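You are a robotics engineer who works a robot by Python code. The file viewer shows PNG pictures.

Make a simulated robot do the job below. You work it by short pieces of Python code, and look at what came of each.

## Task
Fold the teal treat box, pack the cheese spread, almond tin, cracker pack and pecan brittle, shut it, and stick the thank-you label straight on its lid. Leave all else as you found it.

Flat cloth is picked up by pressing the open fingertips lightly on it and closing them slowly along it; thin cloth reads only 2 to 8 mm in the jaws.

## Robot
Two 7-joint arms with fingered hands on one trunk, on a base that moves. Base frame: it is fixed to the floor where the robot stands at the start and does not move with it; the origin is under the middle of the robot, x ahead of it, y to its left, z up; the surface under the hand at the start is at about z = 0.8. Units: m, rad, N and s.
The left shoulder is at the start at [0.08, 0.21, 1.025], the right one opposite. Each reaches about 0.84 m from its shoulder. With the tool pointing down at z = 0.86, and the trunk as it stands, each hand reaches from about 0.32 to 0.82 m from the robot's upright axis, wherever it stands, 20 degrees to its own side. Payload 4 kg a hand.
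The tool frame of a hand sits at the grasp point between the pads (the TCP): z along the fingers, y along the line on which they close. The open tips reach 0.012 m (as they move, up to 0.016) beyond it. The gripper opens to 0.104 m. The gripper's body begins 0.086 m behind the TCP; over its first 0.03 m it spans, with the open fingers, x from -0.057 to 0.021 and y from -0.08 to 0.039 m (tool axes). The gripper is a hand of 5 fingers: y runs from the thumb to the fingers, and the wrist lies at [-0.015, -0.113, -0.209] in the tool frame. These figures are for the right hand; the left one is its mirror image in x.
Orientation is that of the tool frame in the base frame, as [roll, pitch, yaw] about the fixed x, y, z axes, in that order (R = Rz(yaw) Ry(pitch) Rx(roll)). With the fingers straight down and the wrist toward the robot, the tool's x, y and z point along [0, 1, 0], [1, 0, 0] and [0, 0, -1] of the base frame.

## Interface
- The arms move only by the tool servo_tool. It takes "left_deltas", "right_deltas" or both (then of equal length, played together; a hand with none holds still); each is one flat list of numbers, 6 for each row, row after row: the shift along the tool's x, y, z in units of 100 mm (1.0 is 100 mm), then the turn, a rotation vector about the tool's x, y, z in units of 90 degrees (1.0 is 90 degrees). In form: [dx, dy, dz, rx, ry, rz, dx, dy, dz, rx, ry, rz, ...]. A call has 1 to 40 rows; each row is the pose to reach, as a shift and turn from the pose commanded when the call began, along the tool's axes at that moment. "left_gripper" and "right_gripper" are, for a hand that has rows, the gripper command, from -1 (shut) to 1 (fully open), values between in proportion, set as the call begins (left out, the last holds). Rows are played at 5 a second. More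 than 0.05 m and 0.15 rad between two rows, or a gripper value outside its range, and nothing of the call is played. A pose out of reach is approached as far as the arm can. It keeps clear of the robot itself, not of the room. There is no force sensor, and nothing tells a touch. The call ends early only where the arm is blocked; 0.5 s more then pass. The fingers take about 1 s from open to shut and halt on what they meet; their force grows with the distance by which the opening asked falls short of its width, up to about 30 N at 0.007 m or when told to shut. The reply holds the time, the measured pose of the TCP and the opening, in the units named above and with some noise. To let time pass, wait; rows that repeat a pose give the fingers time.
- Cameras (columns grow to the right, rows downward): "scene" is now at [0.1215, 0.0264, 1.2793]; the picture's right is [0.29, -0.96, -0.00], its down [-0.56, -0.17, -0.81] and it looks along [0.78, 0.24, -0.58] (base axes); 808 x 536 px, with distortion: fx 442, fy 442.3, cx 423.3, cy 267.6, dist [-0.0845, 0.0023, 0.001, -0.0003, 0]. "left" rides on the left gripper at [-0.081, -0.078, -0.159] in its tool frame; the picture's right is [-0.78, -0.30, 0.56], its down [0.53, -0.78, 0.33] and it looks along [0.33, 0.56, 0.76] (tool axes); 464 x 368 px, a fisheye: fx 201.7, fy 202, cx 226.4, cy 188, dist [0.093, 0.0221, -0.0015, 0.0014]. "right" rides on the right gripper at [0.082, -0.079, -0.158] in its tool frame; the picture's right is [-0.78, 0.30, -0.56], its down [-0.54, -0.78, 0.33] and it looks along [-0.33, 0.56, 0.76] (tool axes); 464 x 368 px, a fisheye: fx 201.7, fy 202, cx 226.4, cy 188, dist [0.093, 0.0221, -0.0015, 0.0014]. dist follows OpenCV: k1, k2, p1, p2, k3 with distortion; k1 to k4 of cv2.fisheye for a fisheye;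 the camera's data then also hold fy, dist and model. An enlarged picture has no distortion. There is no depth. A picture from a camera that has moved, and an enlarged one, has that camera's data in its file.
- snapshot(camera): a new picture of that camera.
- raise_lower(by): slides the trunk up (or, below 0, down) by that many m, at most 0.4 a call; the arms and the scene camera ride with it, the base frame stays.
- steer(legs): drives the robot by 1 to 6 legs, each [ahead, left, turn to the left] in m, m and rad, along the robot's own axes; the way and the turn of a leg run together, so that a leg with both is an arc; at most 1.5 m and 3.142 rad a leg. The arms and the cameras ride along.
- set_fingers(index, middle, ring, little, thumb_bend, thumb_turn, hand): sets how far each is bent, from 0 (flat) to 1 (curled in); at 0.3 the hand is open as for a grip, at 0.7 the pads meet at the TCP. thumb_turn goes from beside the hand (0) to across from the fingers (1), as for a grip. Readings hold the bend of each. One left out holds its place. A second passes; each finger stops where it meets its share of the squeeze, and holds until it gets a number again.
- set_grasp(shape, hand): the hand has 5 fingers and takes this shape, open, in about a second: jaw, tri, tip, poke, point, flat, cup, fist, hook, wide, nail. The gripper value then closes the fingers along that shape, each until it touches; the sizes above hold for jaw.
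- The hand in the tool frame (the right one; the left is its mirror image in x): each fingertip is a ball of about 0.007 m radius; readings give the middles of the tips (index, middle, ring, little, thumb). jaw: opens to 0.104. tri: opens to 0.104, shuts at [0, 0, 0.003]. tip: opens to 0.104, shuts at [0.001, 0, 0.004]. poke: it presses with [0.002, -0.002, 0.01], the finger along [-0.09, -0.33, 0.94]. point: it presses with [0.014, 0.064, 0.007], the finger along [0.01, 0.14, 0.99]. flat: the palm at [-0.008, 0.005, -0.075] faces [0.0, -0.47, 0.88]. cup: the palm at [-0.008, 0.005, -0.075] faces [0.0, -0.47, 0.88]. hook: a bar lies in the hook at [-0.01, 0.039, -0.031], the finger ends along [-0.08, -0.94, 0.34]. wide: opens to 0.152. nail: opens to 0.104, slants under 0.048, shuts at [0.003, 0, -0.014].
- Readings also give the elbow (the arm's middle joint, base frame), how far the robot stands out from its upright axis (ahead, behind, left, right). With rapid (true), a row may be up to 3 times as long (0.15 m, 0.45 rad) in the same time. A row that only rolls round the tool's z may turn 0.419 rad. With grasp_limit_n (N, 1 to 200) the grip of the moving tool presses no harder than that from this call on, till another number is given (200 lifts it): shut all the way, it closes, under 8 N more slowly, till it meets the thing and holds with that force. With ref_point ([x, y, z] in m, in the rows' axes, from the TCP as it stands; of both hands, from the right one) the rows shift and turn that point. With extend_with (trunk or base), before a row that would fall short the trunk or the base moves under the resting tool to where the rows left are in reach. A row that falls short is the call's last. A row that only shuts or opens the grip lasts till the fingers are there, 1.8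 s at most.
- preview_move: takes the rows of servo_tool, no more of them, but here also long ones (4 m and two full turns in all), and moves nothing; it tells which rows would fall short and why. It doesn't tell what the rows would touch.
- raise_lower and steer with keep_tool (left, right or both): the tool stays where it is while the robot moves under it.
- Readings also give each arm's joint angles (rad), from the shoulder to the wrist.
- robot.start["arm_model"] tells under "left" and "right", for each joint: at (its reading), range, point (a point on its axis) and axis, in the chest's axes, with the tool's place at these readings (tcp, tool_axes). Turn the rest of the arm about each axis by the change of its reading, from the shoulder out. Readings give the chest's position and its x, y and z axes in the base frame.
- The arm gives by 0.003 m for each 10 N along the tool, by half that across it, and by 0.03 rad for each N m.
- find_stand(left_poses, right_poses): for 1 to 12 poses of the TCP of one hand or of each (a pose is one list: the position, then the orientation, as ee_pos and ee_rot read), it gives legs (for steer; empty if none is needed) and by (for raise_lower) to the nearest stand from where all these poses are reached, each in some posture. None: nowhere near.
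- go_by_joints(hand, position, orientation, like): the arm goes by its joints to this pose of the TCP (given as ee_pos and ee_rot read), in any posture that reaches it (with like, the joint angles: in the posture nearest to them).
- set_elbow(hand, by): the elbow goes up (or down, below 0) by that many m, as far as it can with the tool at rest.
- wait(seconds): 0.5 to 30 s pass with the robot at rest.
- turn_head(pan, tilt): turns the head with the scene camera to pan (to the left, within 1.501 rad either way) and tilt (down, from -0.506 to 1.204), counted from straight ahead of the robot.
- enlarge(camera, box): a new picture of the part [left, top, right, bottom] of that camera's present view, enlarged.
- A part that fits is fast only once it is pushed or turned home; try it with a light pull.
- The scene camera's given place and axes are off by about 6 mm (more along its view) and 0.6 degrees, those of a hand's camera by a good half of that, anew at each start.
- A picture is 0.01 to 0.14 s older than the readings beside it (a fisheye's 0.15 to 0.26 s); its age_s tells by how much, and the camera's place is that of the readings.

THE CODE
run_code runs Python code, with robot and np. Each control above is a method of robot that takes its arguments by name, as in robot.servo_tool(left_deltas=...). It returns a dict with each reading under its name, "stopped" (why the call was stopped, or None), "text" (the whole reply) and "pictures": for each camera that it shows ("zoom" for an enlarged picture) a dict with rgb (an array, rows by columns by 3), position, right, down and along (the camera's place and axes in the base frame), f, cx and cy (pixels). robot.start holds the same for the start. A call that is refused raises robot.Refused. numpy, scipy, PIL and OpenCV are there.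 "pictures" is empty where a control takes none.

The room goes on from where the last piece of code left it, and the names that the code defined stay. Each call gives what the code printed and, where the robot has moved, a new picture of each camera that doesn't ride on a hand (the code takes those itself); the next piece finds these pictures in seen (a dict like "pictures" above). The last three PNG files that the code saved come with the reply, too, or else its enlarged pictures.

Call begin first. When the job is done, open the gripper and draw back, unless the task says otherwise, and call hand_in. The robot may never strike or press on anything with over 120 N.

Request:
begin()

```text
The code runs in /workdir/runs/start0.
time_s: 0.0
left_ee_pos: [0.4599, 0.3734, 0.9398]
left_ee_rot: [-3.141, 0.0, 1.571]
left_finger_gap: 0.1037
left_shape: jaw
left_bend: [0.3, 0.3, 0.3, 0.3, 0.3, 0.97]
left_fingertips: [[-0.0055, 0.0578, 0.0029], [0.0112, 0.0584, 0.004], [0.0279, 0.0594, -0.0004], [0.0433, 0.0572, -0.019], [-0.0001, -0.0594, 0.0027]]
left_joint angles: [0.984, 1.131, -0.468, 1.799, 0.904, -2.012, 0.117]
left_elbow: [0.2179, 0.4354, 0.88]
right_ee_pos: [0.4901, -0.4541, 0.9782]
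right_ee_rot: [-3.139, -0.002, 1.569]
right_finger_gap: 0.1036
right_shape: jaw
right_bend: [0.3, 0.3, 0.3, 0.3, 0.3, 0.97]
right_fingertips: [[0.0062, 0.058, 0.0026], [-0.0111, 0.0584, 0.0045], [-0.0279, 0.0589, 0.0001], [-0.0429, 0.0575, -0.0192], [0.0005, -0.0586, 0.0012]]
right_joint angles: [1.312, 1.532, -0.892, 1.44, 1.382, -1.59, 0.049]
right_elbow: [0.1404, -0.5008, 1.0004]
trunk travel left (down, up): [-0.4, 0.44]
robot x, y, heading: [0.002, -0.0021, 0.001]
stands out: [0.566, 0.27, 0.501, 0.559]
chest position: [0.0016, -0.0002, 1.025]
chest axes: [[1.0, 0.0, -0.0022], [0.0, 1.0, 0.0003], [0.0022, -0.0003, 1.0]]
head pan, tilt: [0.293, 0.62]
at 0 s; pictures: scene
```

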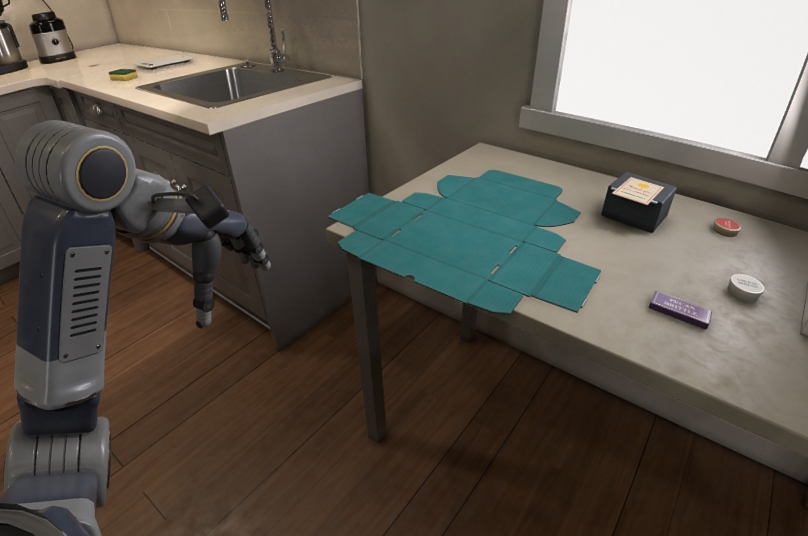

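```python
import numpy as np, cv2, json
from PIL import Image
print(robot.start.keys())
print(json.dumps(robot.start['arm_model'],default=str)[:3000])
p=robot.start['pictures']['scene']
print({k:v for k,v in p.items() if k!='rgb'})
r=robot.enlarge(camera='scene',box=[310,140,630,340])
Image.fromarray(r['pictures']['zoom']['rgb']).save('a.png')
print(r['text'])
r=robot.turn_head(pan=-0.25,tilt=0.65)
print(r['text'])
```

```text
dict_keys(['stopped', 'text', 'time_s', 'left_ee_pos', 'left_ee_rot', 'left_finger_gap', 'left_shape', 'left_bend', 'left_fingertips', 'left_joint angles', 'left_elbow', 'right_ee_pos', 'right_ee_rot', 'right_finger_gap', 'right_shape', 'right_bend', 'right_fingertips', 'right_joint angles', 'right_elbow', 'trunk travel left (down, up)', 'robot x, y, heading', 'stands out', 'chest position', 'chest axes', 'head pan, tilt', 'pictures', 'arm_model'])
{"left": {"at": [0.98524, 1.13028, -0.46845, 1.79943, 0.90408, -2.01254, 0.11729], "range": [[-1.8675, 1.8675], [-1.15192, 2.16421], [-2.56563, 2.56563], [0.03491, 2.56563], [-2.86234, 2.86234], [-2.00713, 2.00713], [-3.00197, 3.00197]], "point": [[0.0776, 0.2103, 0.0702], [0.0777, 0.2103, 0.0002], [0.1228, 0.2781, -0.0381], [0.2163, 0.435, -0.1436], [0.2477, 0.41, -0.0541], [0.3407, 0.3886, 0.1262], [0.383, 0.3886, 0.0705]], "axis": [[-0.0022, 0.0003, 1.0], [0.8334, -0.5527, 0.002], [-0.5009, -0.7537, 0.4255], [0.6381, -0.6537, -0.4067], [-0.4559, 0.1049, -0.8838], [-0.0928, -0.9932, -0.07], [-0.6053, 0.0005, 0.796]], "slides": [false, false, false, false, false, false, false], "tcp": [0.4551, 0.3734, -0.0825], "tool_axes": [[-0.0003, 1.0, -0.0009], [1.0, 0.0003, 0.0044], [0.0044, -0.0009, -1.0]]}, "right": {"at": [1.31319, 1.53327, -0.89256, 1.43972, 1.38213, -1.58982, 0.04939], "range": [[-1.8675, 1.8675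], [-1.15192, 2.16421], [-2.56563, 2.56563], [0.03491, 2.56563], [-2.86234, 2.86234], [-2.00713, 2.00713], [-3.00197, 3.00197]], "point": [[0.0776, -0.2097, 0.0703], [0.0777, -0.2097, 0.0003], [0.1006, -0.2967, -0.003], [0.139, -0.5031, -0.0233], [0.2112, -0.4789, 0.0385], [0.3712, -0.4691, 0.1646], [0.4135, -0.4692, 0.1088]], "axis": [[0.0022, -0.0003, -1.0], [-0.967, -0.2547, -0.0021], [0.2546, -0.9663, -0.0368], [-0.601, -0.1879, 0.7768], [0.7844, 0.0479, 0.6184], [0.038, -0.9989, 0.0292], [0.6041, -0.0003, -0.7969]], "slides": [false, false, false, false, false, false, false], "tcp": [0.4853, -0.4541, -0.0443], "tool_axes": [[0.0013, 1.0, 0.0006], [1.0, -0.0013, 0.0029], [0.0029, 0.0006, -1.0]]}}
{'position': array([0.1215, 0.0264, 1.2793]), 'right': array([ 2.892e-01, -9.573e-01, -9.000e-04]), 'down': array([-0.5576, -0.1677, -0.813 ]), 'along': array([ 0.7781,  0.2356, -0.5822]), 'f': 442.0, 'cx': 423.3, 'cy': 267.6, 'fy': 442.3, 'dist': array([-0.0845,  0.0023,  0.001 , -0.0003,  0.    ]), 'model': 'radial', 'age_s': 0.018}
2.47 times; it has an f, cx and cy of its own
time_s: 1.4
left_ee_pos: [0.4597, 0.3733, 0.9401]
left_ee_rot: [-3.139, 0.0, 1.571]
left_finger_gap: 0.1037
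left_shape: jaw
left_bend: [0.3, 0.3, 0.3, 0.3, 0.3, 0.97]
left_fingertips: [[-0.0055, 0.0578, 0.0029], [0.0112, 0.0584, 0.004], [0.0279, 0.0594, -0.0004], [0.0433, 0.0572, -0.019], [-0.0001, -0.0594, 0.0027]]
left_joint angles: [0.984, 1.131, -0.468, 1.799, 0.904, -2.014, 0.117]
left_elbow: [0.2179, 0.4354, 0.88]
right_ee_pos: [0.4899, -0.4537, 0.9785]
right_ee_rot: [-3.139, -0.002, 1.569]
right_finger_gap: 0.1036
right_shape: jaw
right_bend: [0.3, 0.3, 0.3, 0.3, 0.3, 0.97]
right_fingertips: [[0.0062, 0.058, 0.0026], [-0.0111, 0.0584, 0.0045], [-0.0279, 0.0589, 0.0001], [-0.0429, 0.0575, -0.0192], [0.0005, -0.0586, 0.0012]]
right_joint angles: [1.312, 1.534, -0.892, 1.44, 1.382, -1.592, 0.051]
right_elbow: [0.1404, -0.5008, 1.0004]
trunk travel left (down, up): [-0.4, 0.44]
robot x, y, heading: [0.002, -0.0021, 0.001]
stands out: [0.566, 0.27, 0.502, 0.559]
chest position: [0.0016, -0.0002, 1.025]
chest axes: [[1.0, 0.0, -0.0022], [0.0, 1.0, 0.0003], [0.0022, -0.0003, 1.0]]
head pan, tilt: [-0.25, 0.649]
at 1 s; pictures: scene, a.png
```

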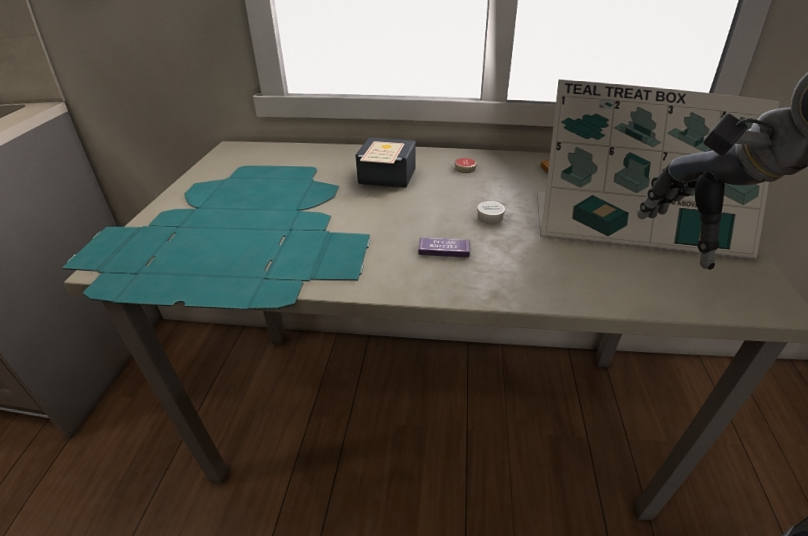

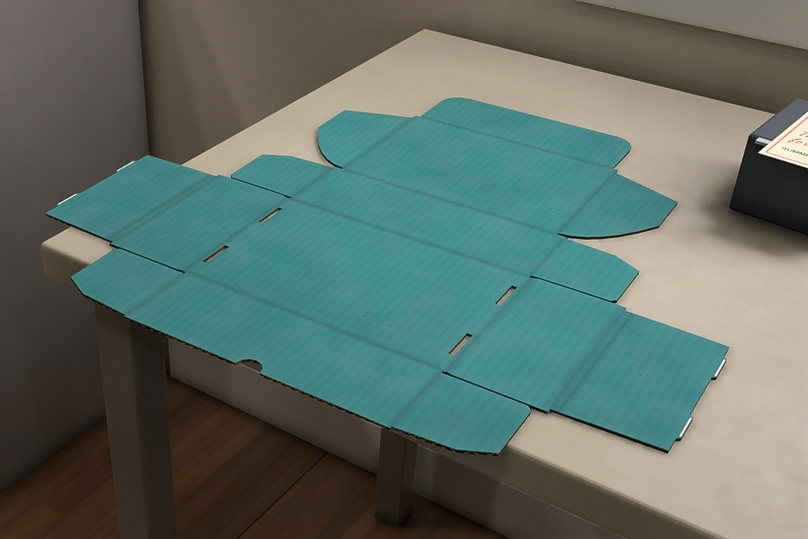

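```python
from scipy.spatial.transform import Rotation as Rot
import time
S={}
def upd(r):
    global S
    for k,v in r.items():
        if k not in('pictures','text'): S[k]=v
    return r
upd(r)
def Rm(rpy): return Rot.from_euler('xyz',rpy).as_matrix()
def pose(h): return np.array(S[h+'_ee_pos']),Rm(S[h+'_ee_rot'])
def save(pic,name):
    Image.fromarray(pic['rgb']).save(name)
def snap(cam,name=None,scale=1):
    r=robot.snapshot(camera=cam); p=r['pictures'][cam]
    if name:
        im=Image.fromarray(p['rgb'])
        if scale!=1: im=im.resize((int(im.width*scale),int(im.height*scale)),Image.LANCZOS)
        im.save(name)
    return p
def zoom(box,name=None,cam='scene'):
    r=robot.enlarge(camera=cam,box=[int(b) for b in box]); p=r['pictures']['zoom']
    if name: save(p,name)
    return p
r=upd(robot.servo_tool(right_deltas=[x for i in range(1,5) for x in [-0.4*i,-0.3*i,0,0,0,0]]))
print(r['text'])
p=snap('scene')
z=zoom([530,70,790,270],'a.png')
print({k:v for k,v in z.items() if k!='rgb'})
```

```text
time_s: 3.2
left_ee_pos: [0.4597, 0.373, 0.9401]
left_ee_rot: [-3.139, 0.0, 1.571]
left_finger_gap: 0.1037
left_shape: jaw
left_bend: [0.3, 0.3, 0.3, 0.3, 0.3, 0.97]
left_fingertips: [[-0.0055, 0.0578, 0.0029], [0.0112, 0.0584, 0.004], [0.0279, 0.0594, -0.0004], [0.0433, 0.0572, -0.019], [-0.0001, -0.0594, 0.0027]]
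left_joint angles: [0.986, 1.122, -0.473, 1.801, 0.901, -2.009, 0.115]
left_elbow: [0.2187, 0.4342, 0.8808]
right_ee_pos: [0.3632, -0.6138, 0.9782]
right_ee_rot: [-3.137, -0.002, 1.569]
right_finger_gap: 0.1036
right_shape: jaw
right_bend: [0.3, 0.3, 0.3, 0.3, 0.3, 0.97]
right_fingertips: [[0.0062, 0.058, 0.0026], [-0.0111, 0.0584, 0.0045], [-0.0279, 0.0589, 0.0001], [-0.0429, 0.0575, -0.0192], [0.0005, -0.0586, 0.0012]]
right_joint angles: [1.609, 1.503, -0.773, 1.166, 1.482, -1.698, -0.482]
right_elbow: [0.0561, -0.51, 0.9911]
right joints allow a turn about the tool's z of: [1.745, -0.873]
trunk travel left (down, up): [-0.4, 0.44]
robot x, y, heading: [0.002, -0.0021, 0.001]
stands out: [0.535, 0.27, 0.501, 0.676]
chest position: [0.0007, -0.0007, 1.0293]
chest axes: [[1.0, -0.0001, -0.0018], [0.0001, 1.0, 0.0006], [0.0018, -0.0006, 1.0]]
head pan, tilt: [-0.251, 0.649]
{'position': array([ 0.121 , -0.0234,  1.2792]), 'right': array([-2.479e-01, -9.688e-01, -1.000e-04]), 'down': array([-0.5871,  0.1503, -0.7955]), 'along': array([ 0.7706, -0.1972, -0.606 ]), 'f': 1083.5, 'cx': -221.5, 'cy': 532.8, 'age_s': 0.035}
at 3 s; pictures: scene, a.png
```

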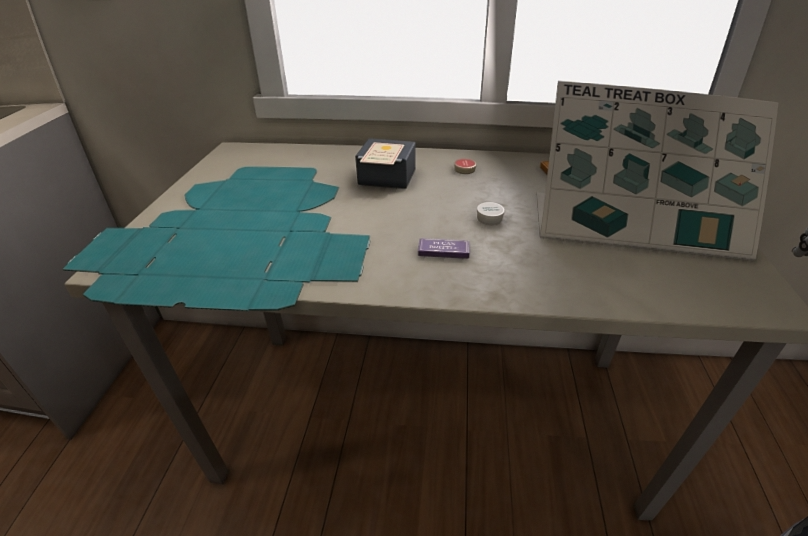

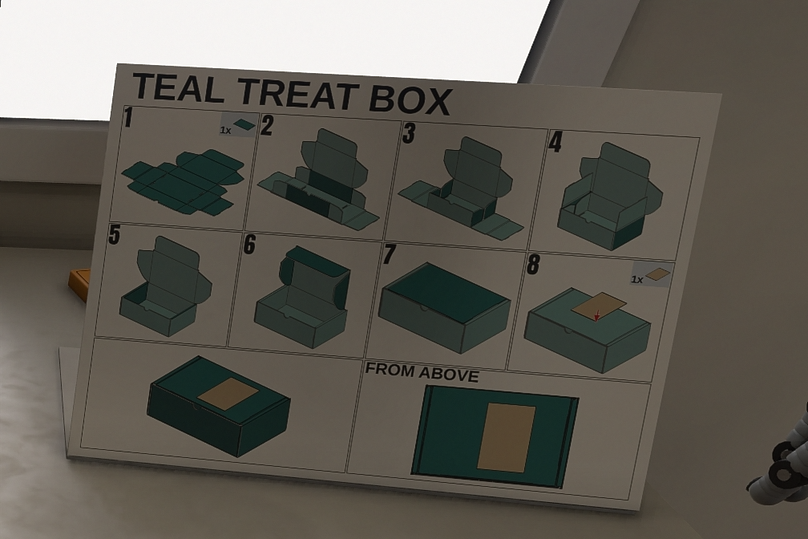

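```python
def bright(p,g=1.8):
    return np.clip(p['rgb'].astype(float)*g,0,255).astype(np.uint8)
z=zoom([550,92,672,172]); Image.fromarray(bright(z)).save('a.png')
z=zoom([655,98,777,178]); Image.fromarray(bright(z)).save('b.png')
z=zoom([545,138,667,218]); Image.fromarray(bright(z)).save('c.png')
```

```text
at 3 s; pictures: a.png, b.png, c.png
```

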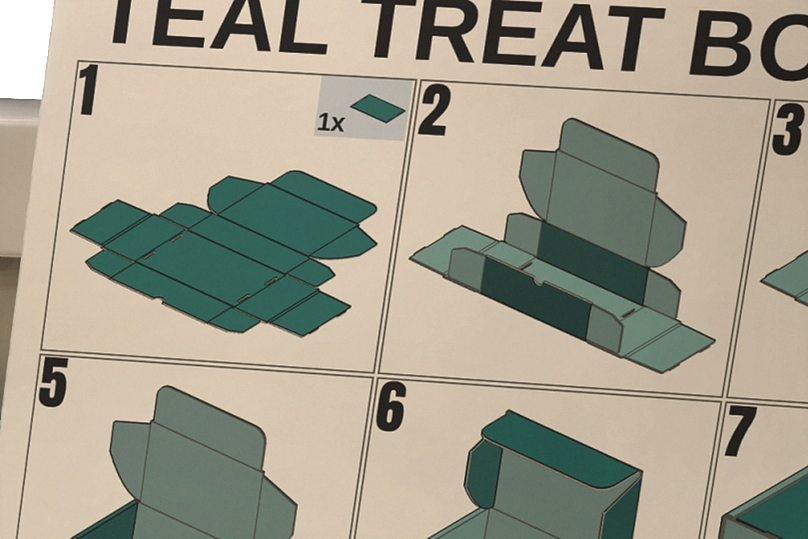

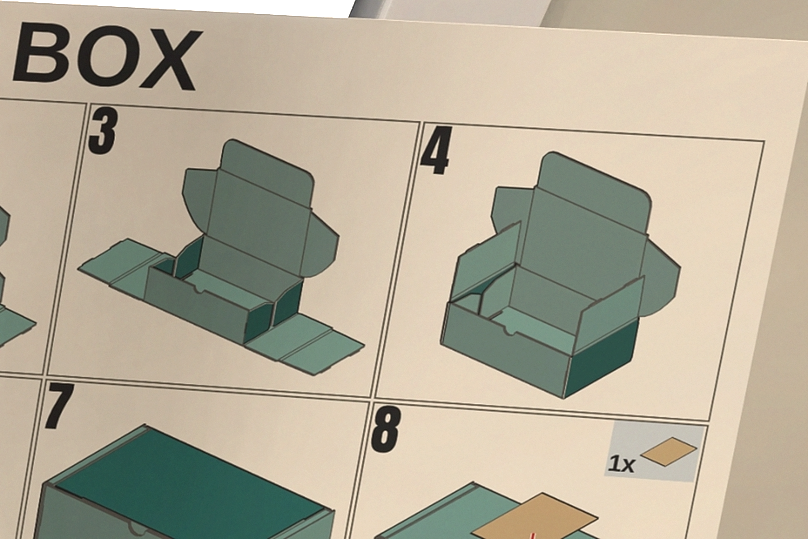

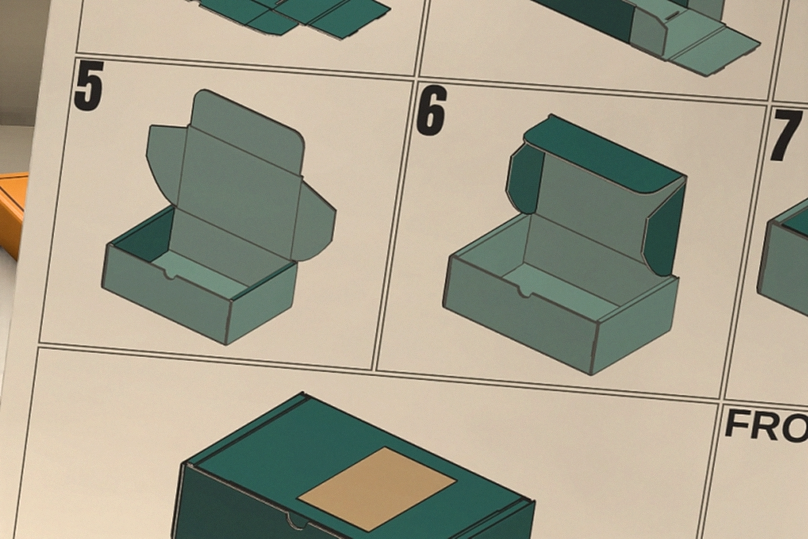

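```python
z=zoom([640,150,790,255]); Image.fromarray(bright(z)).save('a.png')
z=zoom([330,120,450,200]); Image.fromarray(bright(z,1.3)).save('b.png')
z=zoom([400,140,580,270]); Image.fromarray(bright(z,1.3)).save('c.png')
```

```text
at 3 s; pictures: a.png, b.png, c.png
```

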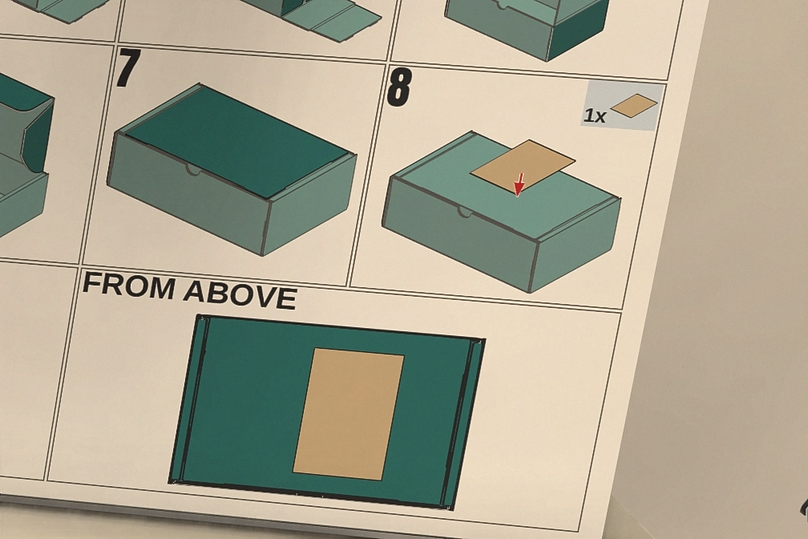

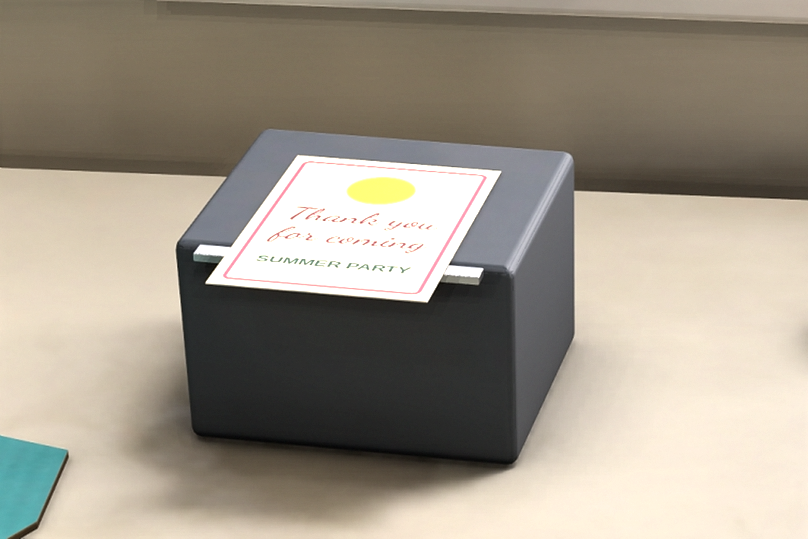

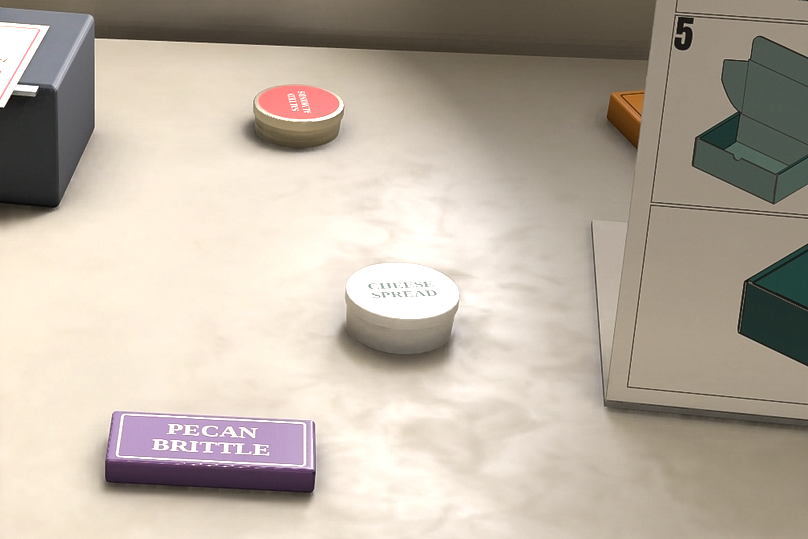

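```python
P0=snap('scene')
Z0=zoom([50,150,390,330],'a.png')
r=upd(robot.raise_lower(by=0.35))
r=upd(robot.turn_head(pan=-0.2,tilt=0.8))
print(r['text'])
P1=snap('scene')
```

```text
time_s: 9.1
left_ee_pos: [0.4599, 0.3726, 1.2901]
left_ee_rot: [-3.139, 0.0, 1.571]
left_finger_gap: 0.1037
left_shape: jaw
left_bend: [0.3, 0.3, 0.3, 0.3, 0.3, 0.97]
left_fingertips: [[-0.0055, 0.0578, 0.0029], [0.0112, 0.0584, 0.004], [0.0279, 0.0594, -0.0004], [0.0433, 0.0572, -0.019], [-0.0001, -0.0594, 0.0027]]
left_joint angles: [0.984, 1.131, -0.468, 1.798, 0.902, -2.014, 0.115]
left_elbow: [0.2177, 0.435, 1.2299]
right_ee_pos: [0.3629, -0.6141, 1.3291]
right_ee_rot: [-3.139, -0.002, 1.569]
right_finger_gap: 0.1036
right_shape: jaw
right_bend: [0.3, 0.3, 0.3, 0.3, 0.3, 0.97]
right_fingertips: [[0.0062, 0.058, 0.0026], [-0.0111, 0.0584, 0.0045], [-0.0279, 0.0589, 0.0001], [-0.0429, 0.0575, -0.0192], [0.0005, -0.0586, 0.0012]]
right_joint angles: [1.613, 1.511, -0.778, 1.164, 1.492, -1.696, -0.482]
right_elbow: [0.0516, -0.5095, 1.3435]
trunk travel left (down, up): [-0.75, 0.09]
robot x, y, heading: [0.002, -0.0021, 0.001]
stands out: [0.536, 0.27, 0.501, 0.677]
chest position: [0.0013, -0.0004, 1.3746]
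chest axes: [[1.0, 0.0, -0.0018], [0.0, 1.0, 0.0006], [0.0018, -0.0006, 1.0]]
head pan, tilt: [-0.201, 0.798]
at 9 s; pictures: scene, a.png
```

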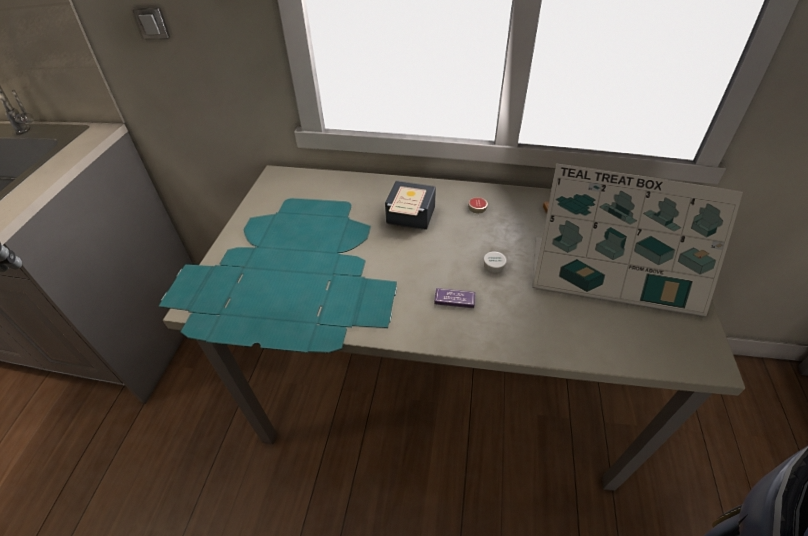

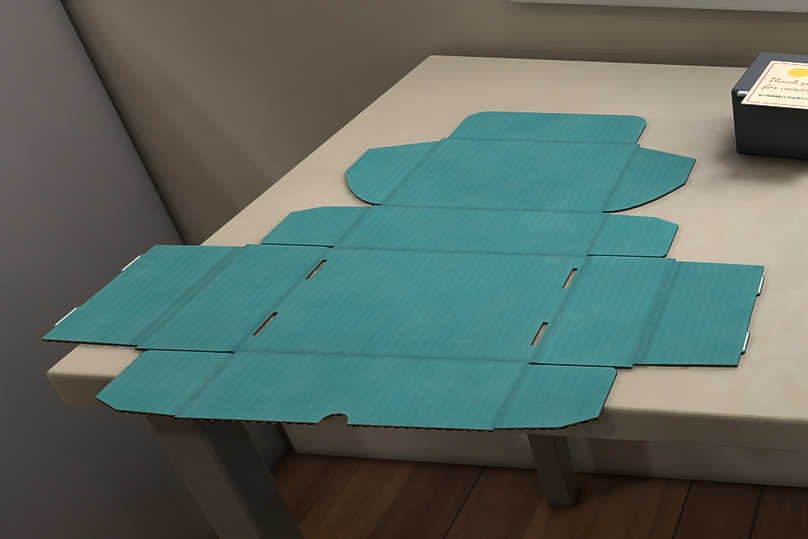

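```python
def camK(p): return np.array([[p['f'],0,p['cx']],[0,p.get('fy',p['f']),p['cy']],[0,0,1.]])
def camR(p): return np.array([p['right'],p['down'],p['along']]).T
def ray(p,u,v):
    K=camK(p); pt=np.array([[[u,v]]],float)
    if 'dist' in p and p['dist'] is not None:
        if 'fish' in str(p.get('model')):
            x=cv2.fisheye.undistortPoints(pt,K,np.array(p['dist'],float)[:4])[0,0]
        else: x=cv2.undistortPoints(pt,K,np.array(p['dist'],float))[0,0]
    else: x=np.array([(u-K[0,2])/K[0,0],(v-K[1,2])/K[1,1]])
    d=camR(p)@np.array([x[0],x[1],1.]); return np.array(p['position'],float),d/np.linalg.norm(d)
def onz(p,u,v,z):
    o,d=ray(p,u,v); return o+d*(z-o[2])/d[2]
def onplane(p,u,v,p0,n):
    o,d=ray(p,u,v); n=np.array(n,float); return o+d*((np.array(p0)-o)@n)/(d@n)
def proj(p,X):
    X=np.atleast_2d(np.array(X,float)); c=(X-np.array(p['position']))@camR(p); K=camK(p)
    if 'dist' in p and p['dist'] is not None:
        if 'fish' in str(p.get('model')):
            r=np.hypot(c[:,0],c[:,1]); th=np.arctan2(r,c[:,2]); k=p['dist']
            td=th*(1+k[0]*th**2+k[1]*th**4+k[2]*th**6+k[3]*th**8); s=td/np.maximum(r,1e-9)
            return np.stack([K[0,0]*c[:,0]*s+K[0,2],K[1,1]*c[:,1]*s+K[1,2]],1)
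        return cv2.projectPoints(c.reshape(-1,1,3),np.zeros(3),np.zeros(3),K,np.array(p['dist'],float))[0].reshape(-1,2)
    return np.stack([K[0,0]*c[:,0]/c[:,2]+K[0,2],K[1,1]*c[:,1]/c[:,2]+K[1,2]],1)
def tri(*obs):
    A=np.zeros((3,3));b=np.zeros(3);rs=[]
    for p,u,v in obs:
        o,d=ray(p,u,v); M=np.eye(3)-np.outer(d,d); A+=M;b+=M@o; rs.append((o,M))
    X=np.linalg.solve(A,b); return X,[round(float(np.linalg.norm(M@(X-o))),4) for o,M in rs]
np.set_printoptions(precision=4,suppress=True,linewidth=150)
Z1=zoom([145,170,425,360],'a.png')
print(tri((P0,221,143),(P1,266,166)))
print(tri((P0,64,268),(P1,160,305)))
print(tri((P0,370,235),(P1,396,282)))
print(tri((P0,179,304),(P1,257,345)))
```

```text
(array([1.4611, 0.2484, 0.8029]), [0.0, 0.0])
(array([0.8884, 0.4763, 0.8072]), [0.0002, 0.0002])
(array([ 0.8491, -0.1001,  0.8072]), [0.002, 0.002])
(array([0.7235, 0.2318, 0.809 ]), [0.0004, 0.0004])
at 9 s; pictures: a.png
```

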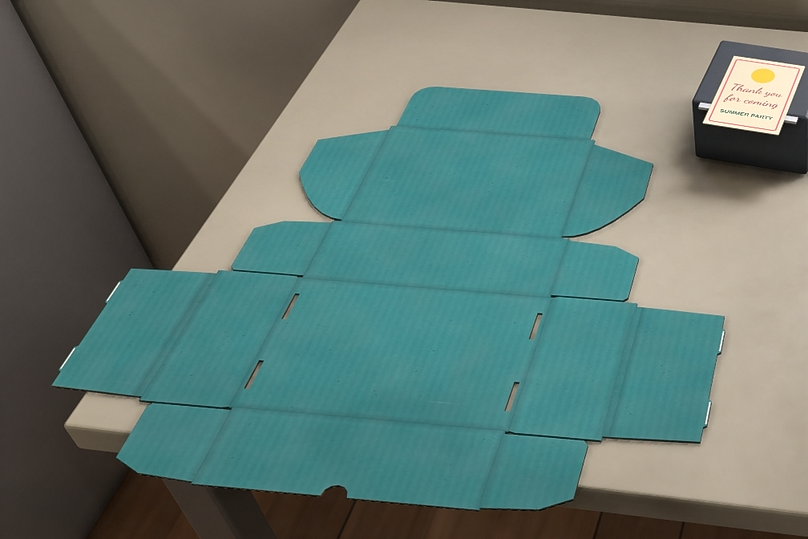

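```python
def topview(p,x0,x1,y0,y1,z,res=0.001,name=None,grid=0.05,T=None,gain=1.3):
    # image up = +x, left = +y ; T=(origin,yaw) optional frame
    xs=np.arange(x1,x0,-res); ys=np.arange(y1,y0,-res)
    Y,X=np.meshgrid(ys,xs)
    pts=np.stack([X.ravel(),Y.ravel(),np.full(X.size,z)],1)
    if T is not None:
        c,s=np.cos(T[1]),np.sin(T[1]); q=pts.copy()
        pts[:,0]=T[0][0]+c*q[:,0]-s*q[:,1]; pts[:,1]=T[0][1]+s*q[:,0]+c*q[:,1]
    uv=proj(p,pts).astype(np.float32).reshape(X.shape+(2,))
    im=cv2.remap(np.clip(p['rgb']*gain,0,255).astype(np.uint8),uv[...,0],uv[...,1],cv2.INTER_CUBIC)
    im=np.ascontiguousarray(im)
    if grid:
        ov=im.copy()
        for x in np.arange(np.ceil(x0/grid)*grid,x1,grid):
            r=int(round((x1-x)/res)); cv2.line(ov,(0,r),(im.shape[1],r),(255,255,0),1)
        for y in np.arange(np.ceil(y0/grid)*grid,y1,grid):
            c=int(round((y1-y)/res)); cv2.line(ov,(c,0),(c,im.shape[0]),(255,255,0),1)
        im=cv2.addWeighted(ov,0.3,im,0.7,0)
        for x in np.arange(np.ceil(x0/grid)*grid,x1,grid):
            r=int(round((x1-x)/res)); cv2.putText(im,'%.2f'%x,(0,r-2),0,0.38,(255,255,255),1)
        for y in np.arange(np.ceil(y0/grid)*grid,y1,grid):
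            c=int(round((y1-y)/res)); cv2.putText(im,'%.2f'%y,(c+1,10),0,0.38,(255,255,255),1)
    if name: Image.fromarray(im).save(name)
    return im
topview(P1,0.2,1.6,-1.1,0.7,0.803,res=0.0018,name='a.png',grid=0.1)
for n,(u,v) in dict(tFL=(163,319),tBL=(266,166),tFR=(745,388)).items(): print(n,onz(P1,u,v,0.8))
for n,(u,v) in dict(bFL=(231,408),bBL=(303,276),bBR=(552,296),bFR=(506,432)).items(): print(n,onz(Z1,u,v,0.803))
```

```text
tFL [0.8484 0.464  0.8   ]
tBL [1.4659 0.2494 0.8   ]
tFR [ 0.4063 -0.7744  0.8   ]
bFL [0.8328 0.3266 0.803 ]
bBL [0.9829 0.2793 0.803 ]
bBR [0.9101 0.0515 0.803 ]
bFR [0.7605 0.0986 0.803 ]
at 9 s; pictures: a.png
```

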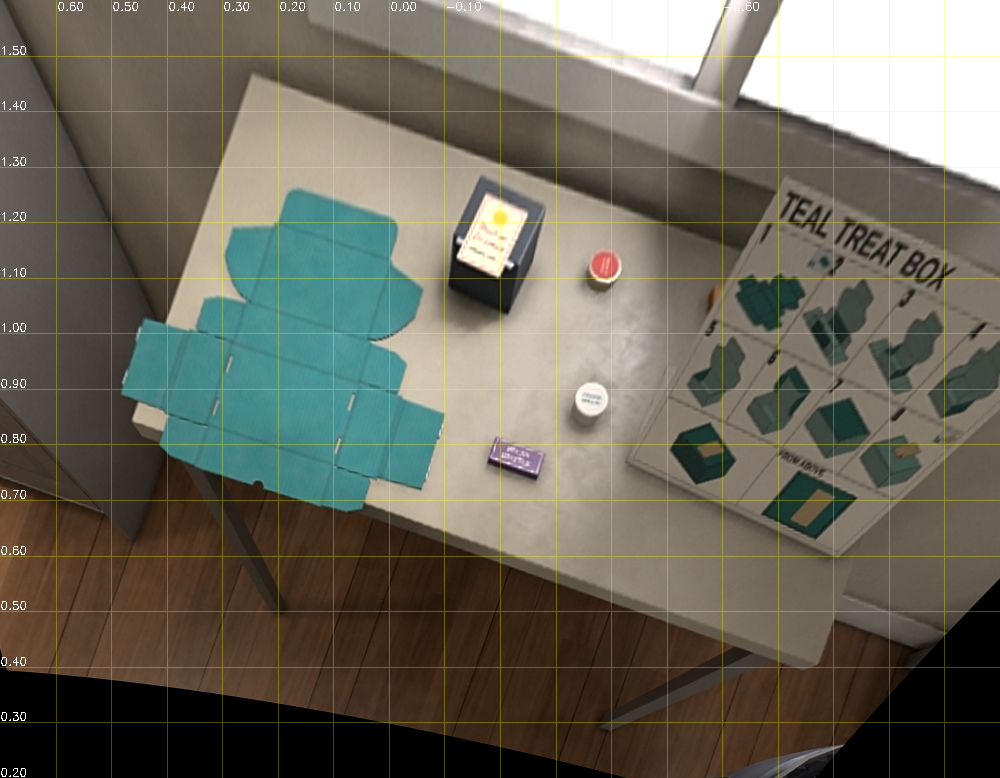

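```python
c=(onz(Z1,231,408,.803)+onz(Z1,303,276,.803)+onz(Z1,552,296,.803)+onz(Z1,506,432,.803))/4
print(c)
topview(Z1,-0.2,0.42,-0.33,0.33,0.803,res=0.0007,name='a.png',grid=0.05,T=(c,np.radians(-17.6)))
print('cab floor',onz(P1,140,404,0),onz(P1,200,270,0), 'legs',onz(P1,272,440,0),onz(P1,607,490,0))
r=upd(robot.turn_head(pan=0.7,tilt=0.8)); P2=snap('scene','b.png')
r=upd(robot.turn_head(pan=-1.0,tilt=0.8)); P3=snap('scene','c.png')
```

```text
[0.8716 0.189  0.803 ]
cab floor [1.1281 0.9501 0.    ] [1.8682 0.8063 0.    ] legs [0.8834 0.406  0.    ] [ 0.46   -0.7454  0.    ]
at 13 s; pictures: scene, a.png, b.png, c.png
```

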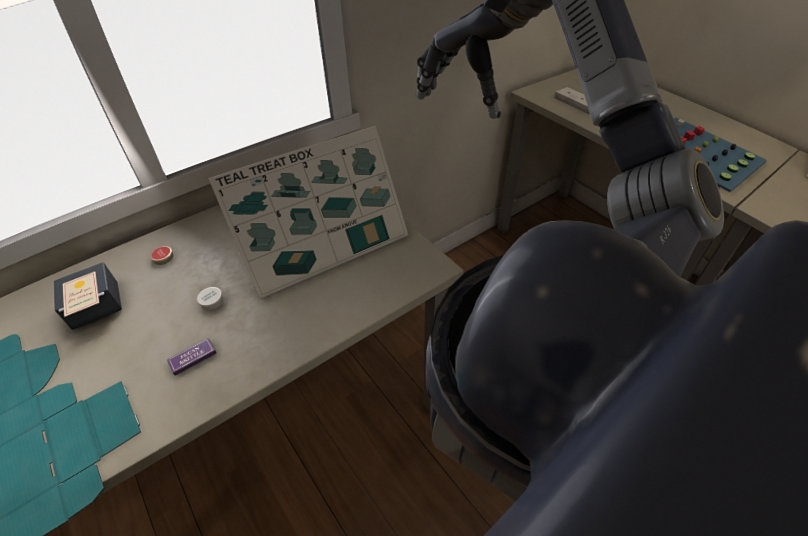

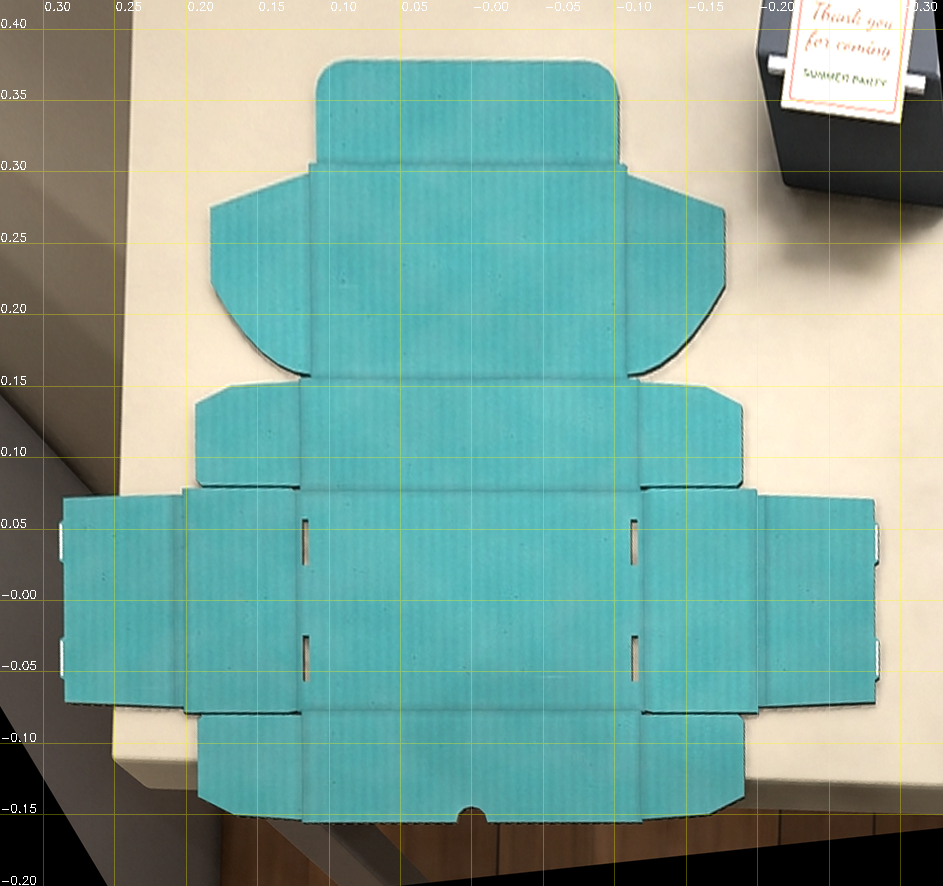

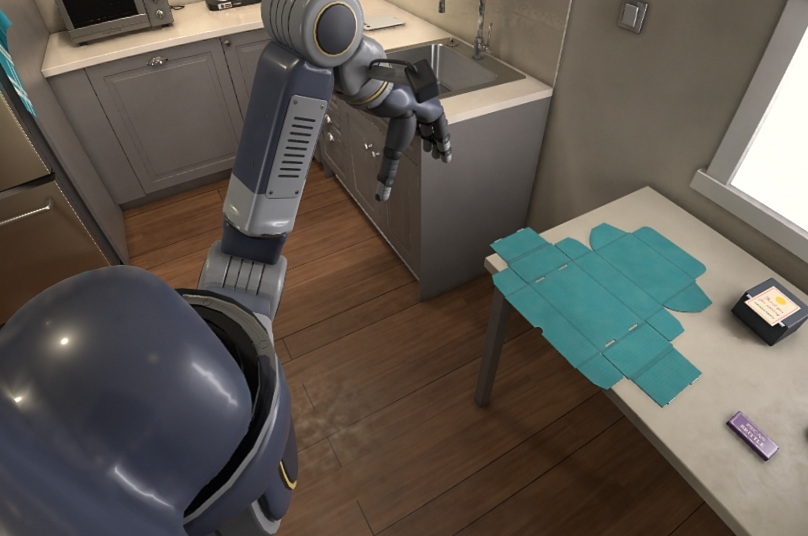

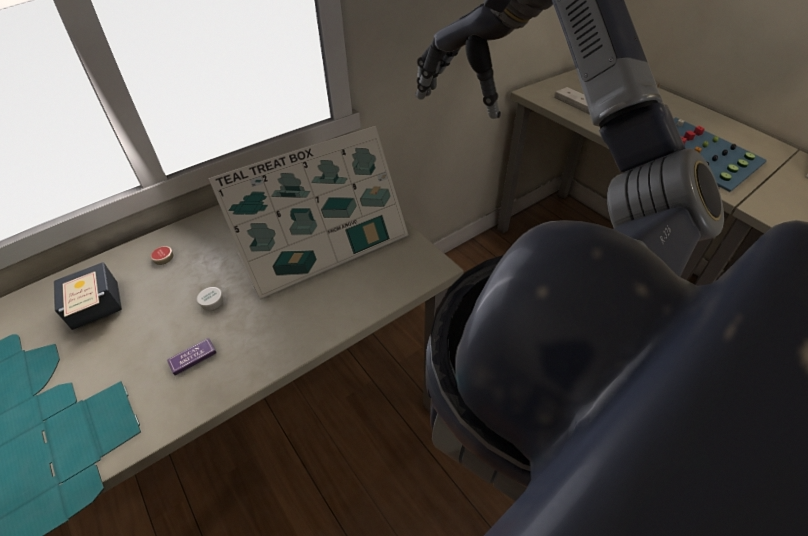

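```python
CMD={}
def sync(h=None):
    for k in ([h] if h else ['left','right']): CMD[k]=pose(k)
r=upd(robot.wait(seconds=0.5)); sync()
def interp(p0,R0,p1,R1,n):
    rv=Rot.from_matrix(R0.T@R1).as_rotvec()
    return [(p0+(p1-p0)*i/n,R0@Rot.from_rotvec(rv*i/n).as_matrix()) for i in range(1,n+1)]
def nsteps(p0,R0,p1,R1,dp,dr):
    return max(1,int(np.ceil(np.linalg.norm(p1-p0)/dp-1e-6)),int(np.ceil(np.linalg.norm(Rot.from_matrix(R0.T@R1).as_rotvec())/dr-1e-6)))
def densify(h,wps,dp=0.03,dr=0.12,start=None):
    p,R=start or CMD[h]; out=[]
    for q,Q in wps:
        q=np.array(q,float); out+=interp(p,R,q,Q,nsteps(p,R,q,Q,dp,dr)); p,R=q,Q
    return out
def rows(h,path):
    p,R=CMD[h]; out=[]
    for q,Q in path:
        out+=list(R.T@(q-p)/0.1)+list(Rot.from_matrix(R.T@Q).as_rotvec()/(np.pi/2))
    return [float(x) for x in out]
def play(L=None,R=None,gl=None,gr=None,quiet=False,**kw):
    paths={k:list(v) for k,v in (('left',L),('right',R)) if v}
    n=max(len(v) for v in paths.values())
    for k in paths: paths[k]+= [paths[k][-1]]*(n-len(paths[k]))
    i=0
    while i<n:
        j=min(n,i+40)
        # keep the turn in one call under 170 deg
        for k in paths:
            for m in range(i,j):
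                if np.linalg.norm(Rot.from_matrix(CMD[k][1].T@paths[k][m][1]).as_rotvec())>2.8: j=max(i+1,m);break
        a=dict(kw)
        for k in paths: a[k+'_deltas']=rows(k,paths[k][i:j])
        if i==0:
            if gl is not None: a['left_gripper']=gl
            if gr is not None: a['right_gripper']=gr
        r=upd(robot.servo_tool(**a))
        for k in paths: CMD[k]=paths[k][j-1]
        if r['stopped']:
            print('STOPPED',r['stopped']); print([l for l in r['text'].split('\n') if not any(l.startswith(x) for x in('left_','right_','chest','head','stands','trunk','robot x'))])
            for k in paths: sync(k)
            return False
        i=j
    if not quiet:
        for k in paths:
            p,Q=pose(k); e=p-CMD[k][0]; er=Rot.from_matrix(Q@CMD[k][1].T).as_rotvec()
            print(k,'err mm',(e*1000).round(1),'rot deg',np.degrees(er).round(1),'gap',S[k+'_finger_gap'])
    return True
def go(h,wps,dp=0.03,dr=0.12,g=None,**kw):
    path=densify(h,wps,dp,dr)
    return play(L=path,gl=g,**kw) if h=='left' else play(R=path,gr=g,**kw)
p,R=CMD['right']; go('right',[([0.46,-0.38,1.29],R)])
r=upd(robot.steer(legs=[[0,0,-0.307],[0.274,0.4435,0]])); print(r['text'])
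r=upd(robot.turn_head(pan=0,tilt=0.95)); sync()
```

```text
right err mm [0.9 1.3 1.6] rot deg [-0.1  0.1  0. ] gap 0.1036
time_s: 19.9
left_ee_pos: [0.9306, 0.5759, 1.2914]
left_ee_rot: [-3.14, -0.003, 1.292]
left_finger_gap: 0.1037
left_shape: jaw
left_bend: [0.3, 0.3, 0.3, 0.3, 0.3, 0.97]
left_fingertips: [[-0.0055, 0.0578, 0.0029], [0.0112, 0.0584, 0.004], [0.0279, 0.0594, -0.0004], [0.0433, 0.0572, -0.019], [-0.0001, -0.0594, 0.0027]]
left_joint angles: [0.986, 1.126, -0.469, 1.803, 0.902, -2.012, 0.115]
left_elbow: [0.7187, 0.6999, 1.232]
right_ee_pos: [0.7243, -0.1471, 1.2915]
right_ee_rot: [-3.138, -0.004, 1.29]
right_finger_gap: 0.1036
right_shape: jaw
right_bend: [0.3, 0.3, 0.3, 0.3, 0.3, 0.97]
right_fingertips: [[0.0062, 0.058, 0.0026], [-0.0111, 0.0584, 0.0045], [-0.0279, 0.0589, 0.0001], [-0.0429, 0.0575, -0.0192], [0.0005, -0.0586, 0.0012]]
right_joint angles: [1.346, 1.424, -0.941, 1.784, 1.319, -1.604, 0.305]
right_elbow: [0.3729, -0.1729, 1.3221]
trunk travel left (down, up): [-0.752, 0.088]
robot x, y, heading: [0.3877, 0.3478, -0.278]
stands out: [0.536, 0.27, 0.499, 0.57]
chest position: [0.3874, 0.3436, 1.3764]
chest axes: [[0.961, -0.2765, -0.0013], [0.2765, 0.961, 0.0018], [0.0007, -0.0021, 1.0]]
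head pan, tilt: [-1.002, 0.799]
at 22 s; pictures: scene
```

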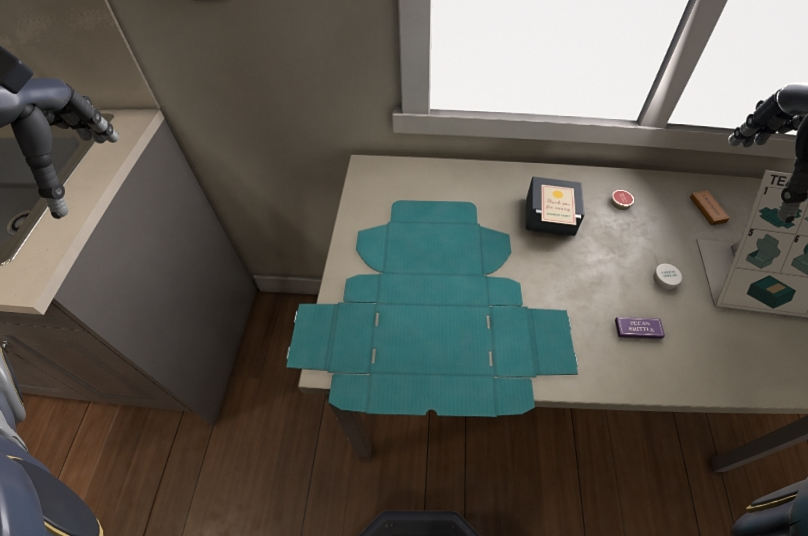

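```python
P4=snap('scene')
Z4=zoom([270,185,600,425],'a.png')
YAW=np.radians(-17.6); C0=np.array([0.8716,0.189,0])
topview(Z4,-0.2,0.42,-0.33,0.33,0.803,res=0.0007,name='b.png',grid=0.05,T=(C0,YAW))
tab=[]
for b in [0,0.15,0.3,0.45,0.6,0.7,0.85,1.0]:
    r=upd(robot.set_fingers(hand='right',index=b,middle=b,ring=b,little=b,thumb_bend=0,thumb_turn=0))
    print(b,S['right_bend'],S['right_fingertips'])
r=upd(robot.set_fingers(hand='right',index=0,middle=0,ring=0,little=0))
for tt in [0,0.5,1]:
  for b in [0,0.3,0.6,1.0]:
    r=upd(robot.set_fingers(hand='right',thumb_bend=b,thumb_turn=tt))
    print(tt,b,S['right_bend'][4:],S['right_fingertips'][4])
r=upd(robot.set_grasp(hand='right',shape='jaw'))
```

```text
0 [0.13, 0.0, 0.0, 0.05, 0.16, 0.4] [[0.0103, 0.0815, -0.0089], [-0.0109, 0.1055, -0.0203], [-0.0325, 0.0967, -0.0242], [-0.0509, 0.0719, -0.0322], [0.083, -0.0646, -0.0394]]
0.15 [0.16, 0.15, 0.15, 0.13, 0.01, 0.04] [[0.0083, 0.0772, -0.0059], [-0.0092, 0.0832, -0.0038], [-0.0298, 0.0799, -0.0098], [-0.0483, 0.068, -0.0265], [0.1071, -0.0471, -0.0879]]
0.3 [0.3, 0.3, 0.3, 0.3, 0.0, 0.05] [[0.0061, 0.0581, 0.0033], [-0.0105, 0.0591, 0.0041], [-0.0282, 0.0591, -0.0001], [-0.0436, 0.0562, -0.0191], [0.107, -0.0469, -0.0898]]
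0.45 [0.38, 0.45, 0.45, 0.45, 0.0, 0.05] [[0.0057, 0.0477, 0.005], [-0.0101, 0.0392, 0.0036], [-0.0278, 0.0397, 0.0004], [-0.0424, 0.0404, -0.0111], [0.107, -0.0469, -0.0898]]
0.6 [0.6, 0.6, 0.6, 0.49, 0.0, 0.05] [[0.0062, 0.02, 0.0045], [-0.0111, 0.0202, 0.0042], [-0.0284, 0.0206, 0.0015], [-0.0458, 0.0348, -0.0114], [0.107, -0.0469, -0.0898]]
0.7 [0.7, 0.7, 0.7, 0.66, 0.0, 0.05] [[0.0057, 0.007, 0.004], [-0.0118, 0.0064, 0.0046], [-0.0287, 0.007, -0.0004], [-0.0416, 0.0137, -0.011], [0.107, -0.0469, -0.0898]]
0.85 [0.78, 0.82, 0.82, 0.77, 0.0, 0.05] [[0.0052, -0.011, -0.0089], [-0.0097, -0.0126, -0.0201], [-0.0252, -0.0163, -0.024], [-0.041, -0.0054, -0.0221], [0.107, -0.0469, -0.0898]]
1.0 [0.87, 0.95, 0.95, 0.89, 0.0, 0.05] [[0.004, -0.0183, -0.0313], [-0.009, -0.0153, -0.0495], [-0.024, -0.0172, -0.0538], [-0.0314, -0.0207, -0.0457], [0.107, -0.0469, -0.0898]]
0 0 [0.0, 0.05] [0.107, -0.0469, -0.0898]
0 0.3 [0.35, 0.03] [0.108, -0.0295, -0.0794]
0 0.6 [0.4, 0.1] [0.0963, 0.006, -0.0681]
0 1.0 [1.0, 0.12] [0.0402, 0.0441, -0.0535]
0.5 0 [0.05, 0.38] [0.0799, -0.0692, -0.0381]
0.5 0.3 [0.31, 0.5] [0.072, -0.0547, -0.0202]
0.5 0.6 [0.04, 0.47] [0.069, -0.0345, -0.014]
0.5 1.0 [0.93, 0.51] [0.0415, 0.0279, -0.0281]
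1 0 [0.05, 0.64] [0.0514, -0.0783, -0.0193]
1 0.3 [0.32, 1.0] [0.0001, -0.0595, 0.0012]
1 0.6 [0.32, 1.0] [-0.0011, -0.0357, 0.0058]
1 1.0 [0.76, 0.89] [0.0033, 0.0167, -0.0045]
at 49 s; pictures: scene, a.png, b.png
```

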